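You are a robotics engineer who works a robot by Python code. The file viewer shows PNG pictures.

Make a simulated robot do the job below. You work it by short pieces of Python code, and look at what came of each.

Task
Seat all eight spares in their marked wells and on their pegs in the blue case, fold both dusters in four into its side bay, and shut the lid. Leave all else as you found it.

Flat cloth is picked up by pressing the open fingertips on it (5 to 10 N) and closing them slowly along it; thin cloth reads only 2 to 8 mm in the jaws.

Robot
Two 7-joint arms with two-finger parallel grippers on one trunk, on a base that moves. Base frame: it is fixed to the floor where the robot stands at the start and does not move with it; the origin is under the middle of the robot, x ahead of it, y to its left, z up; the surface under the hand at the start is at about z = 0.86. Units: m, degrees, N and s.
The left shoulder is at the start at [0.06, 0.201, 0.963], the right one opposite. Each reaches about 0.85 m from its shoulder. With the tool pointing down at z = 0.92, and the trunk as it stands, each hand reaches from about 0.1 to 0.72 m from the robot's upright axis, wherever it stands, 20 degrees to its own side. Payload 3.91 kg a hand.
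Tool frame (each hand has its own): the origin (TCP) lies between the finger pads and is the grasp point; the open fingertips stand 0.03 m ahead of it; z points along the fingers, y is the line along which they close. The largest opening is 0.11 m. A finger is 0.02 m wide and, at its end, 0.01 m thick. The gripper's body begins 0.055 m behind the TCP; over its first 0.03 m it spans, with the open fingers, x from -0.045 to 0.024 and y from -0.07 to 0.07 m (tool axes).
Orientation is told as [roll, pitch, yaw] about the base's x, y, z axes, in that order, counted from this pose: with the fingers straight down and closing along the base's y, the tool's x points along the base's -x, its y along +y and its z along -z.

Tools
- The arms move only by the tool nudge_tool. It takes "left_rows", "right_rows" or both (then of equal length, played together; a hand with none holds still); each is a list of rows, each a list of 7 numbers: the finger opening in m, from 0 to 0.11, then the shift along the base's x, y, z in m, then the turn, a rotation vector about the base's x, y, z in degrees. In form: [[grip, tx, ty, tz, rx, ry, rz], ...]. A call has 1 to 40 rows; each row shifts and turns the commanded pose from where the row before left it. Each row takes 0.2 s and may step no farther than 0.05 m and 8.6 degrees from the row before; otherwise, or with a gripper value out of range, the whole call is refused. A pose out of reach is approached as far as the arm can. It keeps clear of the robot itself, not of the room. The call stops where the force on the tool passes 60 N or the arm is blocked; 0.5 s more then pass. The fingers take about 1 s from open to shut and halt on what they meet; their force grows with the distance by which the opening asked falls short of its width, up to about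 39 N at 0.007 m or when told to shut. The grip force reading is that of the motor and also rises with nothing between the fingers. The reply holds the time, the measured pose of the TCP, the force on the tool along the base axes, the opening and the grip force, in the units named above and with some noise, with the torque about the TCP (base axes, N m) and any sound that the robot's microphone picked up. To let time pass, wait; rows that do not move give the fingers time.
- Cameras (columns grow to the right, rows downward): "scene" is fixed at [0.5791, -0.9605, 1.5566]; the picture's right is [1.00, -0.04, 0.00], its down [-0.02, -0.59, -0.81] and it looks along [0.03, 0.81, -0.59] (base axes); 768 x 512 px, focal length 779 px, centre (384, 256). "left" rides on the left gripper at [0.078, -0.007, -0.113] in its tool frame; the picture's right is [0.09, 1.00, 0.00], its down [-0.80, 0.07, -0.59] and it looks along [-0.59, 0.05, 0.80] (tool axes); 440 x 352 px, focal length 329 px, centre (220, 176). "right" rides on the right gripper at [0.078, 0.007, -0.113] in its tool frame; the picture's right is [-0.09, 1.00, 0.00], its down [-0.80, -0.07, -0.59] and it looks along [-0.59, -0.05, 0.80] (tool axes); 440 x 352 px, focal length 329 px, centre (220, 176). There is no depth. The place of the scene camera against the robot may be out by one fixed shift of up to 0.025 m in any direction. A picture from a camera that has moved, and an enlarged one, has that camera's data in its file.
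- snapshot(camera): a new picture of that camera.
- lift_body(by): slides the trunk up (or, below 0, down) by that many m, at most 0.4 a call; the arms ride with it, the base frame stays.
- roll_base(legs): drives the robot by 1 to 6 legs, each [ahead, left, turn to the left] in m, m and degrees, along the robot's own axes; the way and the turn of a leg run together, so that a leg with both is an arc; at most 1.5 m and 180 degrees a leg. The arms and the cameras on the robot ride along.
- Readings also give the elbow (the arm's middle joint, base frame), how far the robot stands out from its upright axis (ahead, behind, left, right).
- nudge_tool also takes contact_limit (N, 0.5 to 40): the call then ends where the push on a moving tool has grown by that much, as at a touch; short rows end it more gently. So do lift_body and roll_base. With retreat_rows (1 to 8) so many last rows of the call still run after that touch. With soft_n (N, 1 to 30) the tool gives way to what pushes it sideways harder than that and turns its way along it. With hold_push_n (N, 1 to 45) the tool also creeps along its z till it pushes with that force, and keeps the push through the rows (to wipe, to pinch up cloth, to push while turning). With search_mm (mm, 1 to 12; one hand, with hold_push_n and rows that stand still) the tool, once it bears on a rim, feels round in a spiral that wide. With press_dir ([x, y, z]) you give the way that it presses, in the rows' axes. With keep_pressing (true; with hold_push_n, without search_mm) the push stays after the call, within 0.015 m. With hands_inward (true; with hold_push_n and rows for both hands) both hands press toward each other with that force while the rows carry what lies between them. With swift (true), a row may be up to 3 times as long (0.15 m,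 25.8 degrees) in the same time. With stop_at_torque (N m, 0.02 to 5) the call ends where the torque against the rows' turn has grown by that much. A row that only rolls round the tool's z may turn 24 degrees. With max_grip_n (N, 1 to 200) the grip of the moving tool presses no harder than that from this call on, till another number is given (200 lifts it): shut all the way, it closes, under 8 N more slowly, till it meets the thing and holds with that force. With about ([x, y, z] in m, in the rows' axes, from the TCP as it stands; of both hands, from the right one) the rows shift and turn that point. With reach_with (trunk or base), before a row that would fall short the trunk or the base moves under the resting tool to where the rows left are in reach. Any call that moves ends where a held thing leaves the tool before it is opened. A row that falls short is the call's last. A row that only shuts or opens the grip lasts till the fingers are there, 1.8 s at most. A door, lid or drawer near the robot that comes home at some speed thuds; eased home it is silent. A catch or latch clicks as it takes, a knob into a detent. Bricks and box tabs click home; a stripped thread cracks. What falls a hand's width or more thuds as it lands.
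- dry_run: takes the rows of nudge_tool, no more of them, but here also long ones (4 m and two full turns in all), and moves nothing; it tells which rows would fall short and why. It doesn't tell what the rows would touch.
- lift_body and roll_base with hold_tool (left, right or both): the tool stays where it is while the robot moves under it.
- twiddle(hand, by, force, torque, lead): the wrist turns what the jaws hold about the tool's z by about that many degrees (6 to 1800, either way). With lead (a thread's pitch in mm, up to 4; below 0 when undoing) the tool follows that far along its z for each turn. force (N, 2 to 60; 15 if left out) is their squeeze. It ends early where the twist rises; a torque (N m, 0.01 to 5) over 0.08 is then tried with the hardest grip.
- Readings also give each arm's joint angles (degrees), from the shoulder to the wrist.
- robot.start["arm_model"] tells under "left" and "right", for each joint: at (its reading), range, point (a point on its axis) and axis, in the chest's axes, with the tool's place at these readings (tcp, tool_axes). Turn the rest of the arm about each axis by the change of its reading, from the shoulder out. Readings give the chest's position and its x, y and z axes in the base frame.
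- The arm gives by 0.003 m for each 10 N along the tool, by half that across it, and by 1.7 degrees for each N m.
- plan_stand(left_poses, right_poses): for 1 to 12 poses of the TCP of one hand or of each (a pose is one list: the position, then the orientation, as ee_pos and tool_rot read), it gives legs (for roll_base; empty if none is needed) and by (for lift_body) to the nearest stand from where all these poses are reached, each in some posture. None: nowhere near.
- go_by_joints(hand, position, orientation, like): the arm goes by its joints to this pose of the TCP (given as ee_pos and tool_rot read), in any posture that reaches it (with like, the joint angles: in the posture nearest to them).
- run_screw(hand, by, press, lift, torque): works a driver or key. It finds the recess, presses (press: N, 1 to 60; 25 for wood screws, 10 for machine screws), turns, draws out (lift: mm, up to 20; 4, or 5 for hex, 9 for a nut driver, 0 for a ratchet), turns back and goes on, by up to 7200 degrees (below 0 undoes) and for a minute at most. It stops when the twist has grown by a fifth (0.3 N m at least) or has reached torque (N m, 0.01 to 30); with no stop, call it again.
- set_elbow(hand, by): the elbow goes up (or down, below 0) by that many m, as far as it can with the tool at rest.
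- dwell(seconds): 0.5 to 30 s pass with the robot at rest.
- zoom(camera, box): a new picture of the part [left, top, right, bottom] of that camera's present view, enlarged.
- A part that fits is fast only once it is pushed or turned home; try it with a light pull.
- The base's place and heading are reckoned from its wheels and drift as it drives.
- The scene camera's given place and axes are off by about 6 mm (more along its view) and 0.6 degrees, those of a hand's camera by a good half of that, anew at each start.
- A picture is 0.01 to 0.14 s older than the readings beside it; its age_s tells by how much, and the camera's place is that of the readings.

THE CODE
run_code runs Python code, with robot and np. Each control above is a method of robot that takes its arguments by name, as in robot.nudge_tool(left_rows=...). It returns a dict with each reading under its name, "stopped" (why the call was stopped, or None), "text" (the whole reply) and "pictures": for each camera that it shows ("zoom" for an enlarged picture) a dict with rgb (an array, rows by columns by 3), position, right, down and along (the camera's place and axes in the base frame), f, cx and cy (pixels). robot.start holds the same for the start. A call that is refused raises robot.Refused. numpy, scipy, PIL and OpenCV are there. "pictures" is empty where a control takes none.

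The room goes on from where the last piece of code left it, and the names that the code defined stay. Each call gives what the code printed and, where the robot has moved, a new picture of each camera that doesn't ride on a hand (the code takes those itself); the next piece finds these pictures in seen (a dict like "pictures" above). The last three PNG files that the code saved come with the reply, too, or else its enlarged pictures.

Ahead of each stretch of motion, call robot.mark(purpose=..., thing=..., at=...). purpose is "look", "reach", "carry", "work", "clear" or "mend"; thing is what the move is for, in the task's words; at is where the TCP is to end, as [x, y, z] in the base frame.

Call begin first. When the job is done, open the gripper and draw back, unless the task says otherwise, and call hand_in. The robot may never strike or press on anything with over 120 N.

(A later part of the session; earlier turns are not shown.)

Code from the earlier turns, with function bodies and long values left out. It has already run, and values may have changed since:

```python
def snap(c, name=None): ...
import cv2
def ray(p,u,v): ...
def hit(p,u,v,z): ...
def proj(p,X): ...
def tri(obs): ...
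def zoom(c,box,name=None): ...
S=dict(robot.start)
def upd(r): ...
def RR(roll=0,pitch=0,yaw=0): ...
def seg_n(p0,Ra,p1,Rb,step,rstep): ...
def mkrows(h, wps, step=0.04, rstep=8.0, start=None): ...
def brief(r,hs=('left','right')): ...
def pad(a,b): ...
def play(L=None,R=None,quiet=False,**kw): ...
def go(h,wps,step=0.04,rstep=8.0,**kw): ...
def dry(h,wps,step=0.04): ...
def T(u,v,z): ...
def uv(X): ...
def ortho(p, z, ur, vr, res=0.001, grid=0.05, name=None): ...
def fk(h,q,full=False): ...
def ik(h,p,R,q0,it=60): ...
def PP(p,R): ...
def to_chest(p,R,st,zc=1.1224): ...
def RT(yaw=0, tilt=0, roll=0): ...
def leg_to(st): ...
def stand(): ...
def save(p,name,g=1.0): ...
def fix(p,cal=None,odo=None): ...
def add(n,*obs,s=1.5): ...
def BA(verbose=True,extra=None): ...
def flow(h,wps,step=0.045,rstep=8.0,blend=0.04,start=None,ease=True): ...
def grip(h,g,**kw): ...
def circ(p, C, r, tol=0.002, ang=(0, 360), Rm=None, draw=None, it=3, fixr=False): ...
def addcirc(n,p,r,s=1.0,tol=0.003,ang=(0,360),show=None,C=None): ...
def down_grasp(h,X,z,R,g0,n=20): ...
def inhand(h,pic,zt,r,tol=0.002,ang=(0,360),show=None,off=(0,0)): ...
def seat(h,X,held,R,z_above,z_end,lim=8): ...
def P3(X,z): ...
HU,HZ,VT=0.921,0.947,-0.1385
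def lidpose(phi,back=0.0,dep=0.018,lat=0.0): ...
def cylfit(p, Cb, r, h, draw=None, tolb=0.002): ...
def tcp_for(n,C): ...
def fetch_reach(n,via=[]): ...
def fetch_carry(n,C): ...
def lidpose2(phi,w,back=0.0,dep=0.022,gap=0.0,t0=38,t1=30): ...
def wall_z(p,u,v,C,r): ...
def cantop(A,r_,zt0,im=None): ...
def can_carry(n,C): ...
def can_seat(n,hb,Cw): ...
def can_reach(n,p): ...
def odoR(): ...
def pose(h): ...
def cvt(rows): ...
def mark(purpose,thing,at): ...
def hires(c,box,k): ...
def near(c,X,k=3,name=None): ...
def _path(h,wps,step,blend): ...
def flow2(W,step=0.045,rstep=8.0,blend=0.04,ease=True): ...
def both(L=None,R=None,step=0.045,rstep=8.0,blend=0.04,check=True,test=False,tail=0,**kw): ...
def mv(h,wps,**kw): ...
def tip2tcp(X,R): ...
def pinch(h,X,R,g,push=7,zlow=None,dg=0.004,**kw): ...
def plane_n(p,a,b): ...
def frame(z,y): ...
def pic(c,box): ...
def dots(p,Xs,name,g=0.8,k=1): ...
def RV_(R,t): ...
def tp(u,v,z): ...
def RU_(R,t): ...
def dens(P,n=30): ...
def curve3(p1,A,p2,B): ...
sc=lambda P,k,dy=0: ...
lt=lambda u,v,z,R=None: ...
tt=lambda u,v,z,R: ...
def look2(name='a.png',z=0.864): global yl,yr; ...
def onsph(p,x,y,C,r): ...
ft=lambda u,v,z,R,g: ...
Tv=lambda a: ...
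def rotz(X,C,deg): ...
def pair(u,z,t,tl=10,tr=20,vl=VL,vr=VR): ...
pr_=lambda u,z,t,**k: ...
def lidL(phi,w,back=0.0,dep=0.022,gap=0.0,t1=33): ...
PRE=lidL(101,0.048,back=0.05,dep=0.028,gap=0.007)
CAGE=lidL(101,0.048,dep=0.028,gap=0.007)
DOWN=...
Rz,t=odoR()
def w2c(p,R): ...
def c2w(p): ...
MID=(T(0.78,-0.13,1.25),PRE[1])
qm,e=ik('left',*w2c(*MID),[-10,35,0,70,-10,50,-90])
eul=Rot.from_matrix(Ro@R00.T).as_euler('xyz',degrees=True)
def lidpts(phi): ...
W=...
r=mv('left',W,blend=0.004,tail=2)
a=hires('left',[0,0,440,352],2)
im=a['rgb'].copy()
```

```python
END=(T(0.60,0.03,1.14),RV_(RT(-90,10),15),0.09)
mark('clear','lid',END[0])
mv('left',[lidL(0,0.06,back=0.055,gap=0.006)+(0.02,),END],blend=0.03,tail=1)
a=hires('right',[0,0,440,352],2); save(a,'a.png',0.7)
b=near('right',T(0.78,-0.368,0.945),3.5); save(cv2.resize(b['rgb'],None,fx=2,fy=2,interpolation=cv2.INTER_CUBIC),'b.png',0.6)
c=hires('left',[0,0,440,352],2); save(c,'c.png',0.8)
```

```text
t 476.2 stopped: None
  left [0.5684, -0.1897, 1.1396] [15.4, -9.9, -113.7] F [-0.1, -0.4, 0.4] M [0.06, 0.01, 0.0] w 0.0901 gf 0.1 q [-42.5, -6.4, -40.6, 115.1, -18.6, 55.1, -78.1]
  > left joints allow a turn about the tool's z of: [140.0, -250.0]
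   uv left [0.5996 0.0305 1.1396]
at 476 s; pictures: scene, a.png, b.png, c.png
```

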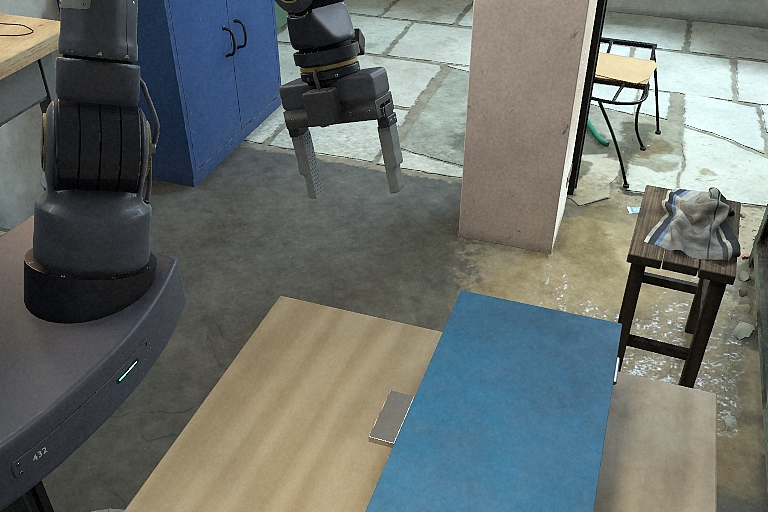

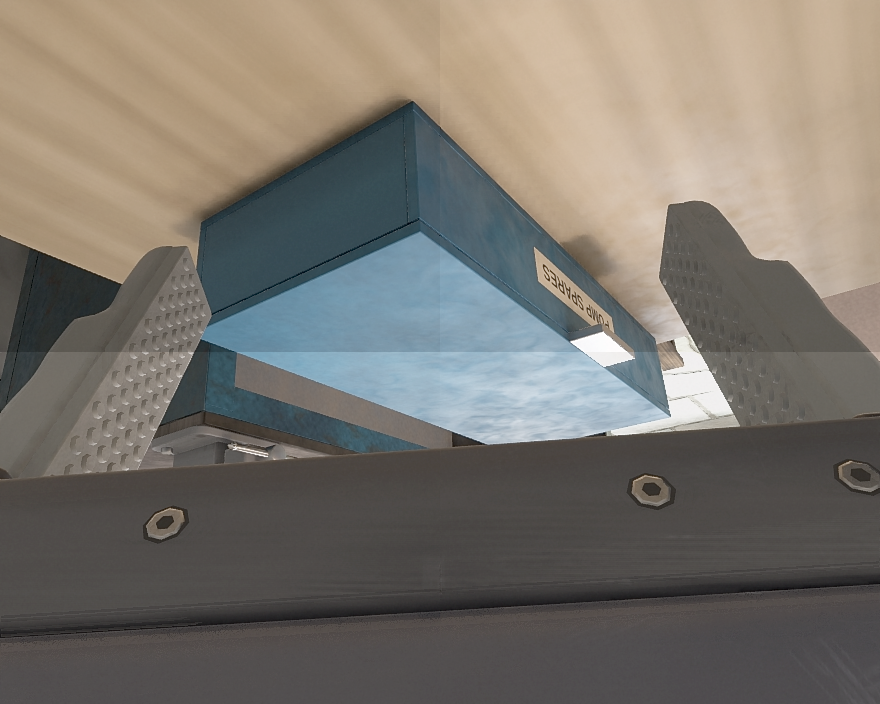

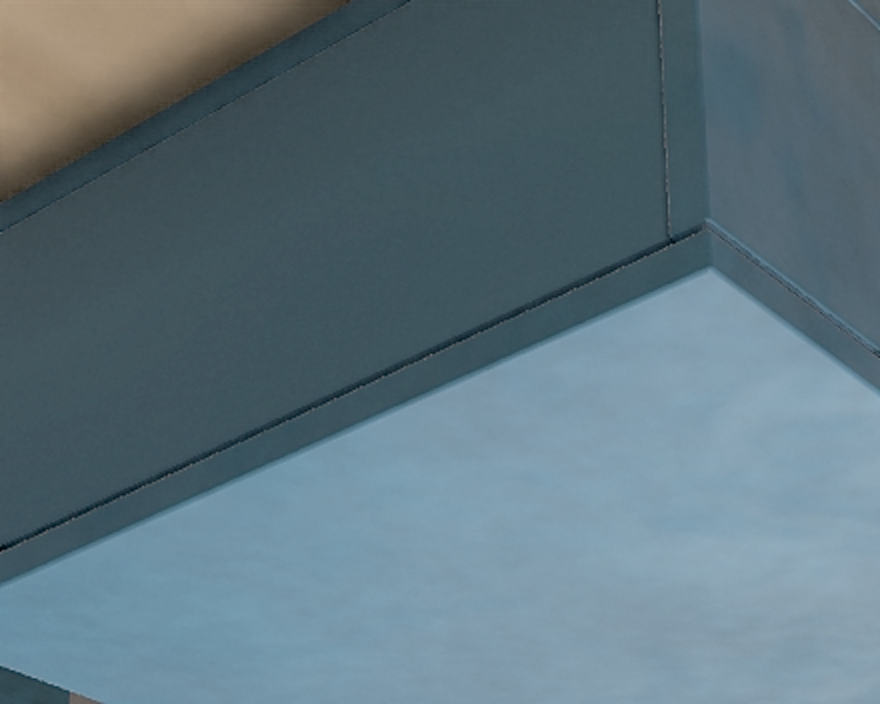

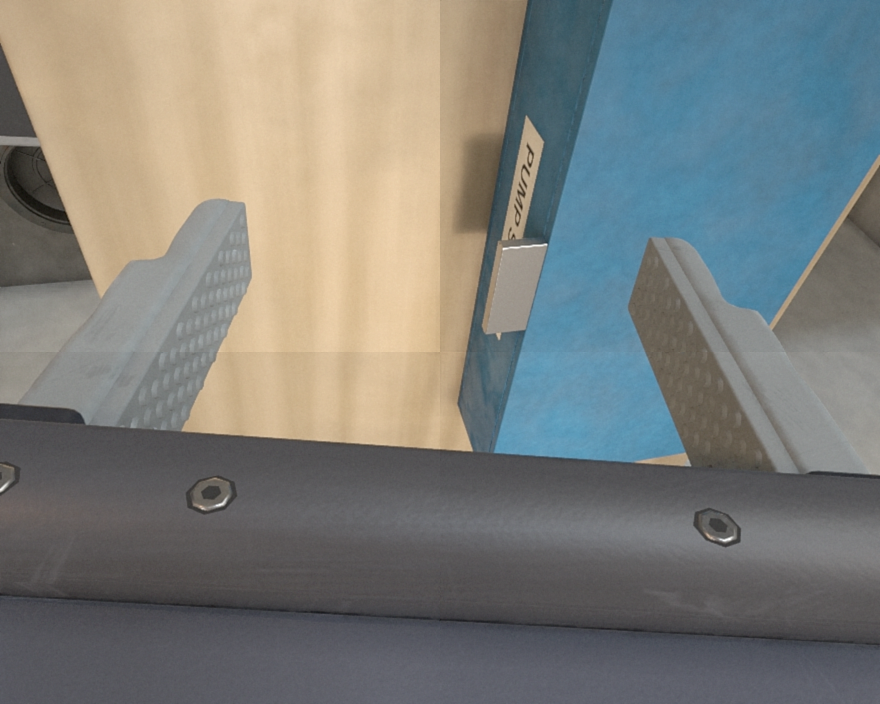

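Request:
hand_in()

```text
Handed in.
```

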